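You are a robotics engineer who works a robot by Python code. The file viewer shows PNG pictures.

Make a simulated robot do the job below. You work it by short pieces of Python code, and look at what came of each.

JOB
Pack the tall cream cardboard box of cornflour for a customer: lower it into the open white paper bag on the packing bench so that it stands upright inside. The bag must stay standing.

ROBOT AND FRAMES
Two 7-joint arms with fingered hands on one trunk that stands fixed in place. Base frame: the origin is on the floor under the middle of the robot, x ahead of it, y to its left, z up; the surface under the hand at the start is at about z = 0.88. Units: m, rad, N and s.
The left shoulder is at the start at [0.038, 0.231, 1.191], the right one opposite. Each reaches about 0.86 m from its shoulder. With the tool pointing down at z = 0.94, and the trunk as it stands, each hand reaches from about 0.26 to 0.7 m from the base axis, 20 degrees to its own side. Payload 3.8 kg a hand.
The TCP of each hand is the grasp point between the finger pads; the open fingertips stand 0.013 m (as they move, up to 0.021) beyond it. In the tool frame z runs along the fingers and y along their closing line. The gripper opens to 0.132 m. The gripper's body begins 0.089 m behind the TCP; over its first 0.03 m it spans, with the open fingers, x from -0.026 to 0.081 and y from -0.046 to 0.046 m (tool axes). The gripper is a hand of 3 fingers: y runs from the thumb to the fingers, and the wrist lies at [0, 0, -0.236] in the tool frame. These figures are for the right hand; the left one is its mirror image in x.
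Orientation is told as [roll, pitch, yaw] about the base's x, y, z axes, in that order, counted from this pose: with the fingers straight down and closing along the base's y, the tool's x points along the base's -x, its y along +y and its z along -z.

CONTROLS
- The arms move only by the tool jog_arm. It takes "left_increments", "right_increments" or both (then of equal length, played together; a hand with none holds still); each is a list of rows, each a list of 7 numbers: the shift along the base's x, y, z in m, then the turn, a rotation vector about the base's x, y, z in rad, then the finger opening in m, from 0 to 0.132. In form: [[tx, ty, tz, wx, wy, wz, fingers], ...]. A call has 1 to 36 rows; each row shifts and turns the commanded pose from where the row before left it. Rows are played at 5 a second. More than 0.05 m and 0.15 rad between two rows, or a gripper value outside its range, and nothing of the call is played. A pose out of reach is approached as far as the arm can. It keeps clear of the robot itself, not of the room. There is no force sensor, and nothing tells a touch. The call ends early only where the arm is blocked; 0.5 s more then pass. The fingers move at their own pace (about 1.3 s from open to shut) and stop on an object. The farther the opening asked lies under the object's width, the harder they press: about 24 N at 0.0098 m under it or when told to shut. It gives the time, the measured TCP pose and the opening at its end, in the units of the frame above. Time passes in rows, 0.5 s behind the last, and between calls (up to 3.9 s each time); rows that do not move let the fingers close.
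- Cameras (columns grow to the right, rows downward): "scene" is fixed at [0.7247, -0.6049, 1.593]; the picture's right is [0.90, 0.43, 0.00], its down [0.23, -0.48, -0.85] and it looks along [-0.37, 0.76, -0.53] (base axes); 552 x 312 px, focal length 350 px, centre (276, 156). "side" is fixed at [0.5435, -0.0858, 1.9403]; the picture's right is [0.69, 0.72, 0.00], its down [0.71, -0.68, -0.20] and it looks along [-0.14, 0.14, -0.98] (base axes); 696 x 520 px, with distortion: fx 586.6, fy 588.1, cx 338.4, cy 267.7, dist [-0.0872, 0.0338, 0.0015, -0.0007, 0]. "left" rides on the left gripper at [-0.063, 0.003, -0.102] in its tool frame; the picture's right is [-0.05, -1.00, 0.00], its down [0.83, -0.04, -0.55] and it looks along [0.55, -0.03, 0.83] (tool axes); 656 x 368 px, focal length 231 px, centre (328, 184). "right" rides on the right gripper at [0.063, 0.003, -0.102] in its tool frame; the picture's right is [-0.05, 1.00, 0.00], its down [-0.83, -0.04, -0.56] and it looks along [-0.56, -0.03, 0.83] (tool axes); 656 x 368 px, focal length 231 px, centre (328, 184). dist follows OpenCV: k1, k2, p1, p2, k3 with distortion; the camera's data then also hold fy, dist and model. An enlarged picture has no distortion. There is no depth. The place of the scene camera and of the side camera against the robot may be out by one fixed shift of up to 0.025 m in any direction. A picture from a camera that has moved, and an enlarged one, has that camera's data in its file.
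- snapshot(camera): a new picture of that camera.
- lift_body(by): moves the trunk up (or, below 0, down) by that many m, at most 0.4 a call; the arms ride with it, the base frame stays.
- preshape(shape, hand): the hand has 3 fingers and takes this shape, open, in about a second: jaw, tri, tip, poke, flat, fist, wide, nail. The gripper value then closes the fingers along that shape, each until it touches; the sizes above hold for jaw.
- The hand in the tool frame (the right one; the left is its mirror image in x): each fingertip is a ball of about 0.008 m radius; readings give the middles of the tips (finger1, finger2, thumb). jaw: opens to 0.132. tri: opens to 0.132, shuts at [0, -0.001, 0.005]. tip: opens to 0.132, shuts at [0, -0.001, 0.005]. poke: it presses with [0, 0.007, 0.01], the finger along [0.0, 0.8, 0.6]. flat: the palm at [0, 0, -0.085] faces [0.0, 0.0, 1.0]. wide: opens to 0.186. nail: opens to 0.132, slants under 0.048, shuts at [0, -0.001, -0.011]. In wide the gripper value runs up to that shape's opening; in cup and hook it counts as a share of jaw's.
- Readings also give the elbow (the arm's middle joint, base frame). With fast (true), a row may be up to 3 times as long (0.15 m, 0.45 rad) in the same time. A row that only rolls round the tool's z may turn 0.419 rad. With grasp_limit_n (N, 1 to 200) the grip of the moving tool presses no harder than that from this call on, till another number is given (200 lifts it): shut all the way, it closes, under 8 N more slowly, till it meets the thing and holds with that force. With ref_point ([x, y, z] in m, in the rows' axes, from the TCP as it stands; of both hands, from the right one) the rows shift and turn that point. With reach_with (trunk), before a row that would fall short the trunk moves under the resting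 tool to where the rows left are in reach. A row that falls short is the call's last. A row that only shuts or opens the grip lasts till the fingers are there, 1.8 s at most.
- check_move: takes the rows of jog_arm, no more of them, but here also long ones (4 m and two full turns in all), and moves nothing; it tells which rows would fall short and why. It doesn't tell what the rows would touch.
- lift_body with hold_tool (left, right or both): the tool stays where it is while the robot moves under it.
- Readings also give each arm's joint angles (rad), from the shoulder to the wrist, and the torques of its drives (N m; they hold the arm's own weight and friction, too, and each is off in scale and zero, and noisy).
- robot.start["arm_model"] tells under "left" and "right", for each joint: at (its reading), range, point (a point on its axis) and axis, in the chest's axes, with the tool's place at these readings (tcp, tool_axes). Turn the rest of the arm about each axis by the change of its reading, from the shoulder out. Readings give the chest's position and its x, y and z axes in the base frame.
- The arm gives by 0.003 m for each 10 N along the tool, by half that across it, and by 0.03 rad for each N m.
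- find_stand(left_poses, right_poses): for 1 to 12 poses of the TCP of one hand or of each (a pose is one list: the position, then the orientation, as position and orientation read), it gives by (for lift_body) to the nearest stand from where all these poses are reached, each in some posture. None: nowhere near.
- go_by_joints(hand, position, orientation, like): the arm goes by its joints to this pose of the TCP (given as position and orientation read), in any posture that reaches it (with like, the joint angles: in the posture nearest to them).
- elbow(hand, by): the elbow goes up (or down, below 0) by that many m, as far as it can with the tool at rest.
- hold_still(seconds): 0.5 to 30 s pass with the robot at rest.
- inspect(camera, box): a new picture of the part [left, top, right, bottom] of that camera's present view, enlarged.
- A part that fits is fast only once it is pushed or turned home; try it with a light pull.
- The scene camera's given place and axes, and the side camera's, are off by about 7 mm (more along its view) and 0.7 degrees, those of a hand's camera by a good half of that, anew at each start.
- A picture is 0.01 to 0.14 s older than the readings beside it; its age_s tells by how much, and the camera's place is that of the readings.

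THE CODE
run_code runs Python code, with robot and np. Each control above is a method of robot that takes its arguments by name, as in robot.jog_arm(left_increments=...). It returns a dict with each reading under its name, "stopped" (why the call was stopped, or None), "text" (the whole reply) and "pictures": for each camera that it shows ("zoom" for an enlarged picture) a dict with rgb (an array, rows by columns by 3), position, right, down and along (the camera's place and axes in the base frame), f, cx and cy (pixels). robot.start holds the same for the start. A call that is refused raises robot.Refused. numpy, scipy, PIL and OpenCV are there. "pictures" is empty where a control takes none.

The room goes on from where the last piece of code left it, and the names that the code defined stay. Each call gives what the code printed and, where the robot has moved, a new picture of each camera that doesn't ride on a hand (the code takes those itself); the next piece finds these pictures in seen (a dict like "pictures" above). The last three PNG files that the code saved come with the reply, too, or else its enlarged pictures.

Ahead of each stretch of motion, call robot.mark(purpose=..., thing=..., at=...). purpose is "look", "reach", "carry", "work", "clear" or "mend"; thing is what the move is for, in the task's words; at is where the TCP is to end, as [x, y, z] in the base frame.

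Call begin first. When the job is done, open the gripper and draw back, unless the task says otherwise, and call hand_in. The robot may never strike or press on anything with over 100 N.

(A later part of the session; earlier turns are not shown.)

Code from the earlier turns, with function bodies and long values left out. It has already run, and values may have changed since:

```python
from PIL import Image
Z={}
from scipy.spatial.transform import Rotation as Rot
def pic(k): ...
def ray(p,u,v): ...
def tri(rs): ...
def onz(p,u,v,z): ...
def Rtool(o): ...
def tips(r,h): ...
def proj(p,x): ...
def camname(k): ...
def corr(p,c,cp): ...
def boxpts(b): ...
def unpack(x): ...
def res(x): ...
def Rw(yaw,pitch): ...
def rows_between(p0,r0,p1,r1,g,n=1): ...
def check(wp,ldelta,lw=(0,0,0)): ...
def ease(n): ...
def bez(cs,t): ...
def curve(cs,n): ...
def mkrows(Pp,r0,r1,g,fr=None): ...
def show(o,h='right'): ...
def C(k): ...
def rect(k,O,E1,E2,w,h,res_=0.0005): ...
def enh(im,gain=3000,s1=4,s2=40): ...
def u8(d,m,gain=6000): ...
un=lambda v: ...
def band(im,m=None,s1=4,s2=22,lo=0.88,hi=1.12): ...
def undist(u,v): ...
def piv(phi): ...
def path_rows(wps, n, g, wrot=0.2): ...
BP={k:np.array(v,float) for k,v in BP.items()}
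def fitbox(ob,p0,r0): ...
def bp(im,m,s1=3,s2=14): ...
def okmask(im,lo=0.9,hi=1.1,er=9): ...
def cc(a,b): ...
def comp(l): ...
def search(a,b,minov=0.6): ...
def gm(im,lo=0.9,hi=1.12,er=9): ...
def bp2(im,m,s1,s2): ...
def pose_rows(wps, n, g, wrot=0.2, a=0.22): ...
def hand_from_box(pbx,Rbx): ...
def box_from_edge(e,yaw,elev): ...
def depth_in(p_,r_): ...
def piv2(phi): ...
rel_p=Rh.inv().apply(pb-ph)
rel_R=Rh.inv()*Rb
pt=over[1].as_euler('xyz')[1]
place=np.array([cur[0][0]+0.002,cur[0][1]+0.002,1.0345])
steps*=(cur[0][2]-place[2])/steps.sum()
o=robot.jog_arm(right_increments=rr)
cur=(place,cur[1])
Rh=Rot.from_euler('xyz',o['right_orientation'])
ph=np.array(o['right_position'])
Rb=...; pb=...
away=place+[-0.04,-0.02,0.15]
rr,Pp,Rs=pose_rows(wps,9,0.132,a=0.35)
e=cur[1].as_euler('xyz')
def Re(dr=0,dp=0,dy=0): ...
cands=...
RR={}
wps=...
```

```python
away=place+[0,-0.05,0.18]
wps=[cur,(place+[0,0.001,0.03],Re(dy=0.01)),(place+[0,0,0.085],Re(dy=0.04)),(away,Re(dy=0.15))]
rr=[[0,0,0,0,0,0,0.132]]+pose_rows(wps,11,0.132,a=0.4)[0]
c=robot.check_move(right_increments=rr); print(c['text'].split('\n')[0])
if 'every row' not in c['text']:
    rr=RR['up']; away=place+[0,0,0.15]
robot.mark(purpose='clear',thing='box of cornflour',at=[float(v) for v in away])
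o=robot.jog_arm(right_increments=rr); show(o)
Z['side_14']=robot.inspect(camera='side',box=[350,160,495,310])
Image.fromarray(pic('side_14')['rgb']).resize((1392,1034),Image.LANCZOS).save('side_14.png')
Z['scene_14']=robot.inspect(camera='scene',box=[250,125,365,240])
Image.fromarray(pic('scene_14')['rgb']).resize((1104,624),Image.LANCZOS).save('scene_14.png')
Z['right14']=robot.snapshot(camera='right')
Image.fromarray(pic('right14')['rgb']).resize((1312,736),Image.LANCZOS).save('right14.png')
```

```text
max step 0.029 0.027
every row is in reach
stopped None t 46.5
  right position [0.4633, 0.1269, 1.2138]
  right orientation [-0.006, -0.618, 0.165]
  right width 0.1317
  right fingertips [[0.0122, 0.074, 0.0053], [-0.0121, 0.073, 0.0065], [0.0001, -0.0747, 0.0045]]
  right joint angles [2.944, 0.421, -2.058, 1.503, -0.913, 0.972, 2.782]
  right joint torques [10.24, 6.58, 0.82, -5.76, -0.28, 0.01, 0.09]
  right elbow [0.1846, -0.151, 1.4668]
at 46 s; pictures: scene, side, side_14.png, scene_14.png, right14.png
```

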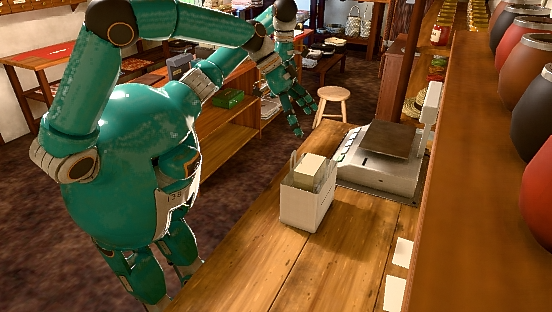

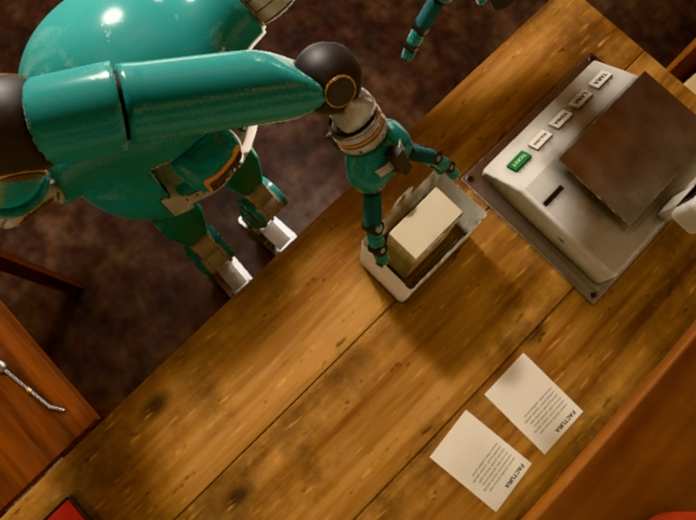

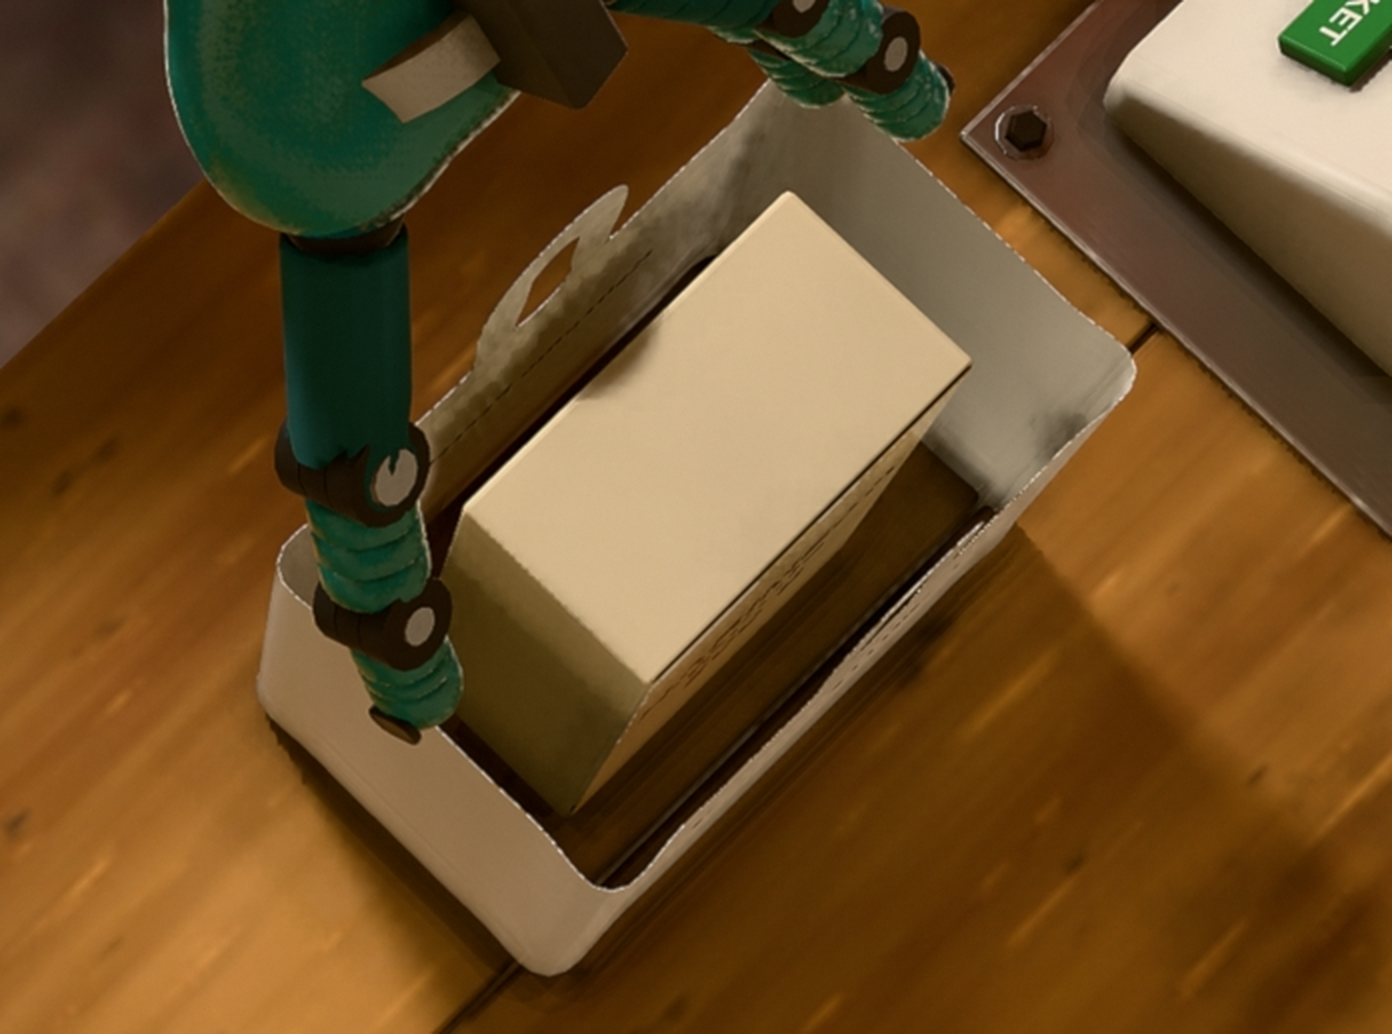

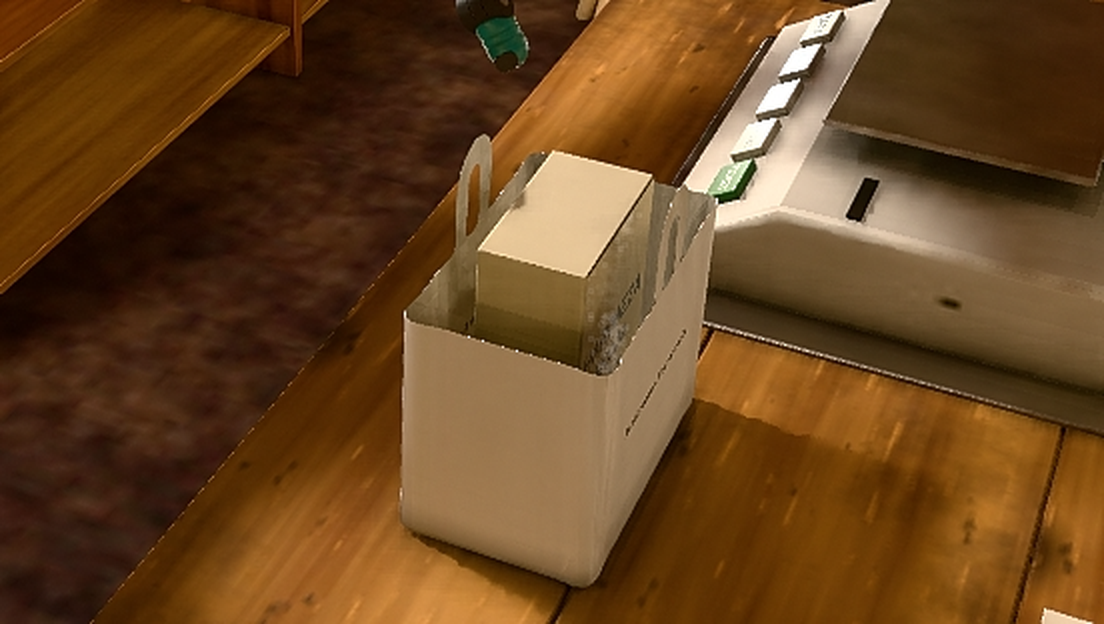

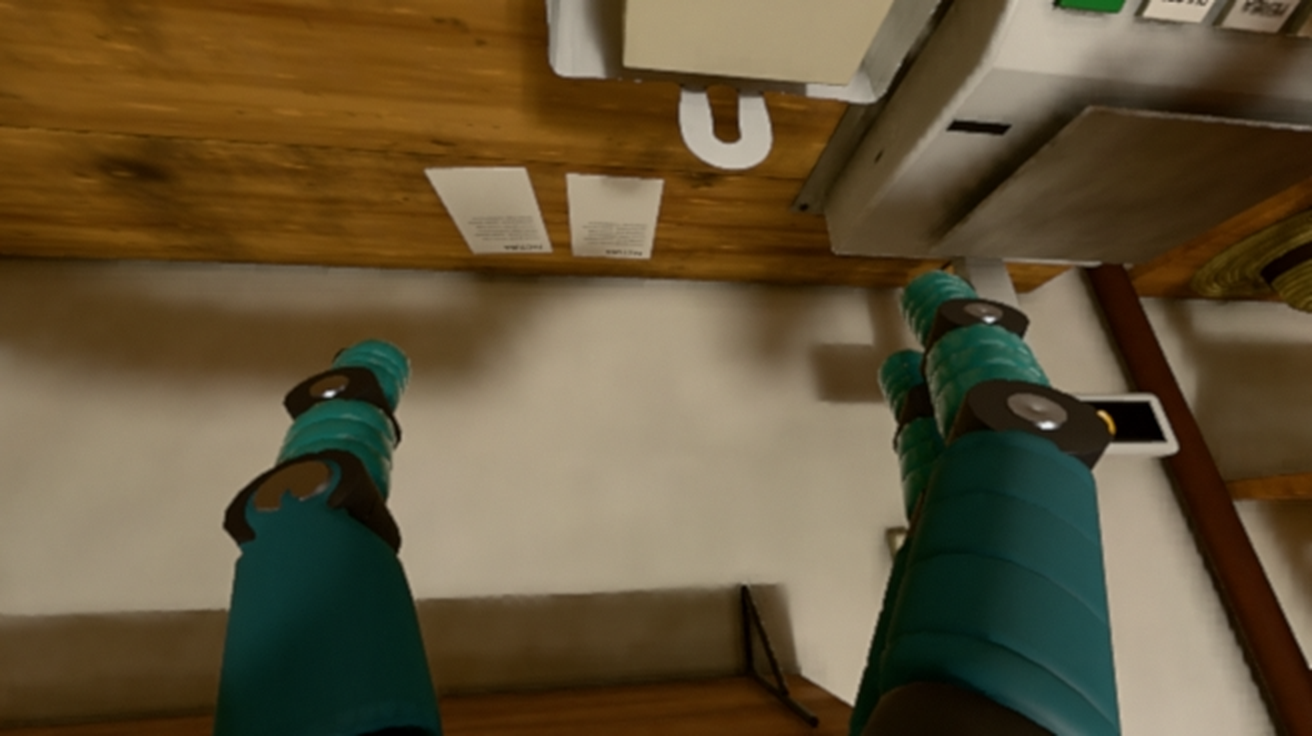

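Request:
hand_in()

```text
Handed in.
```

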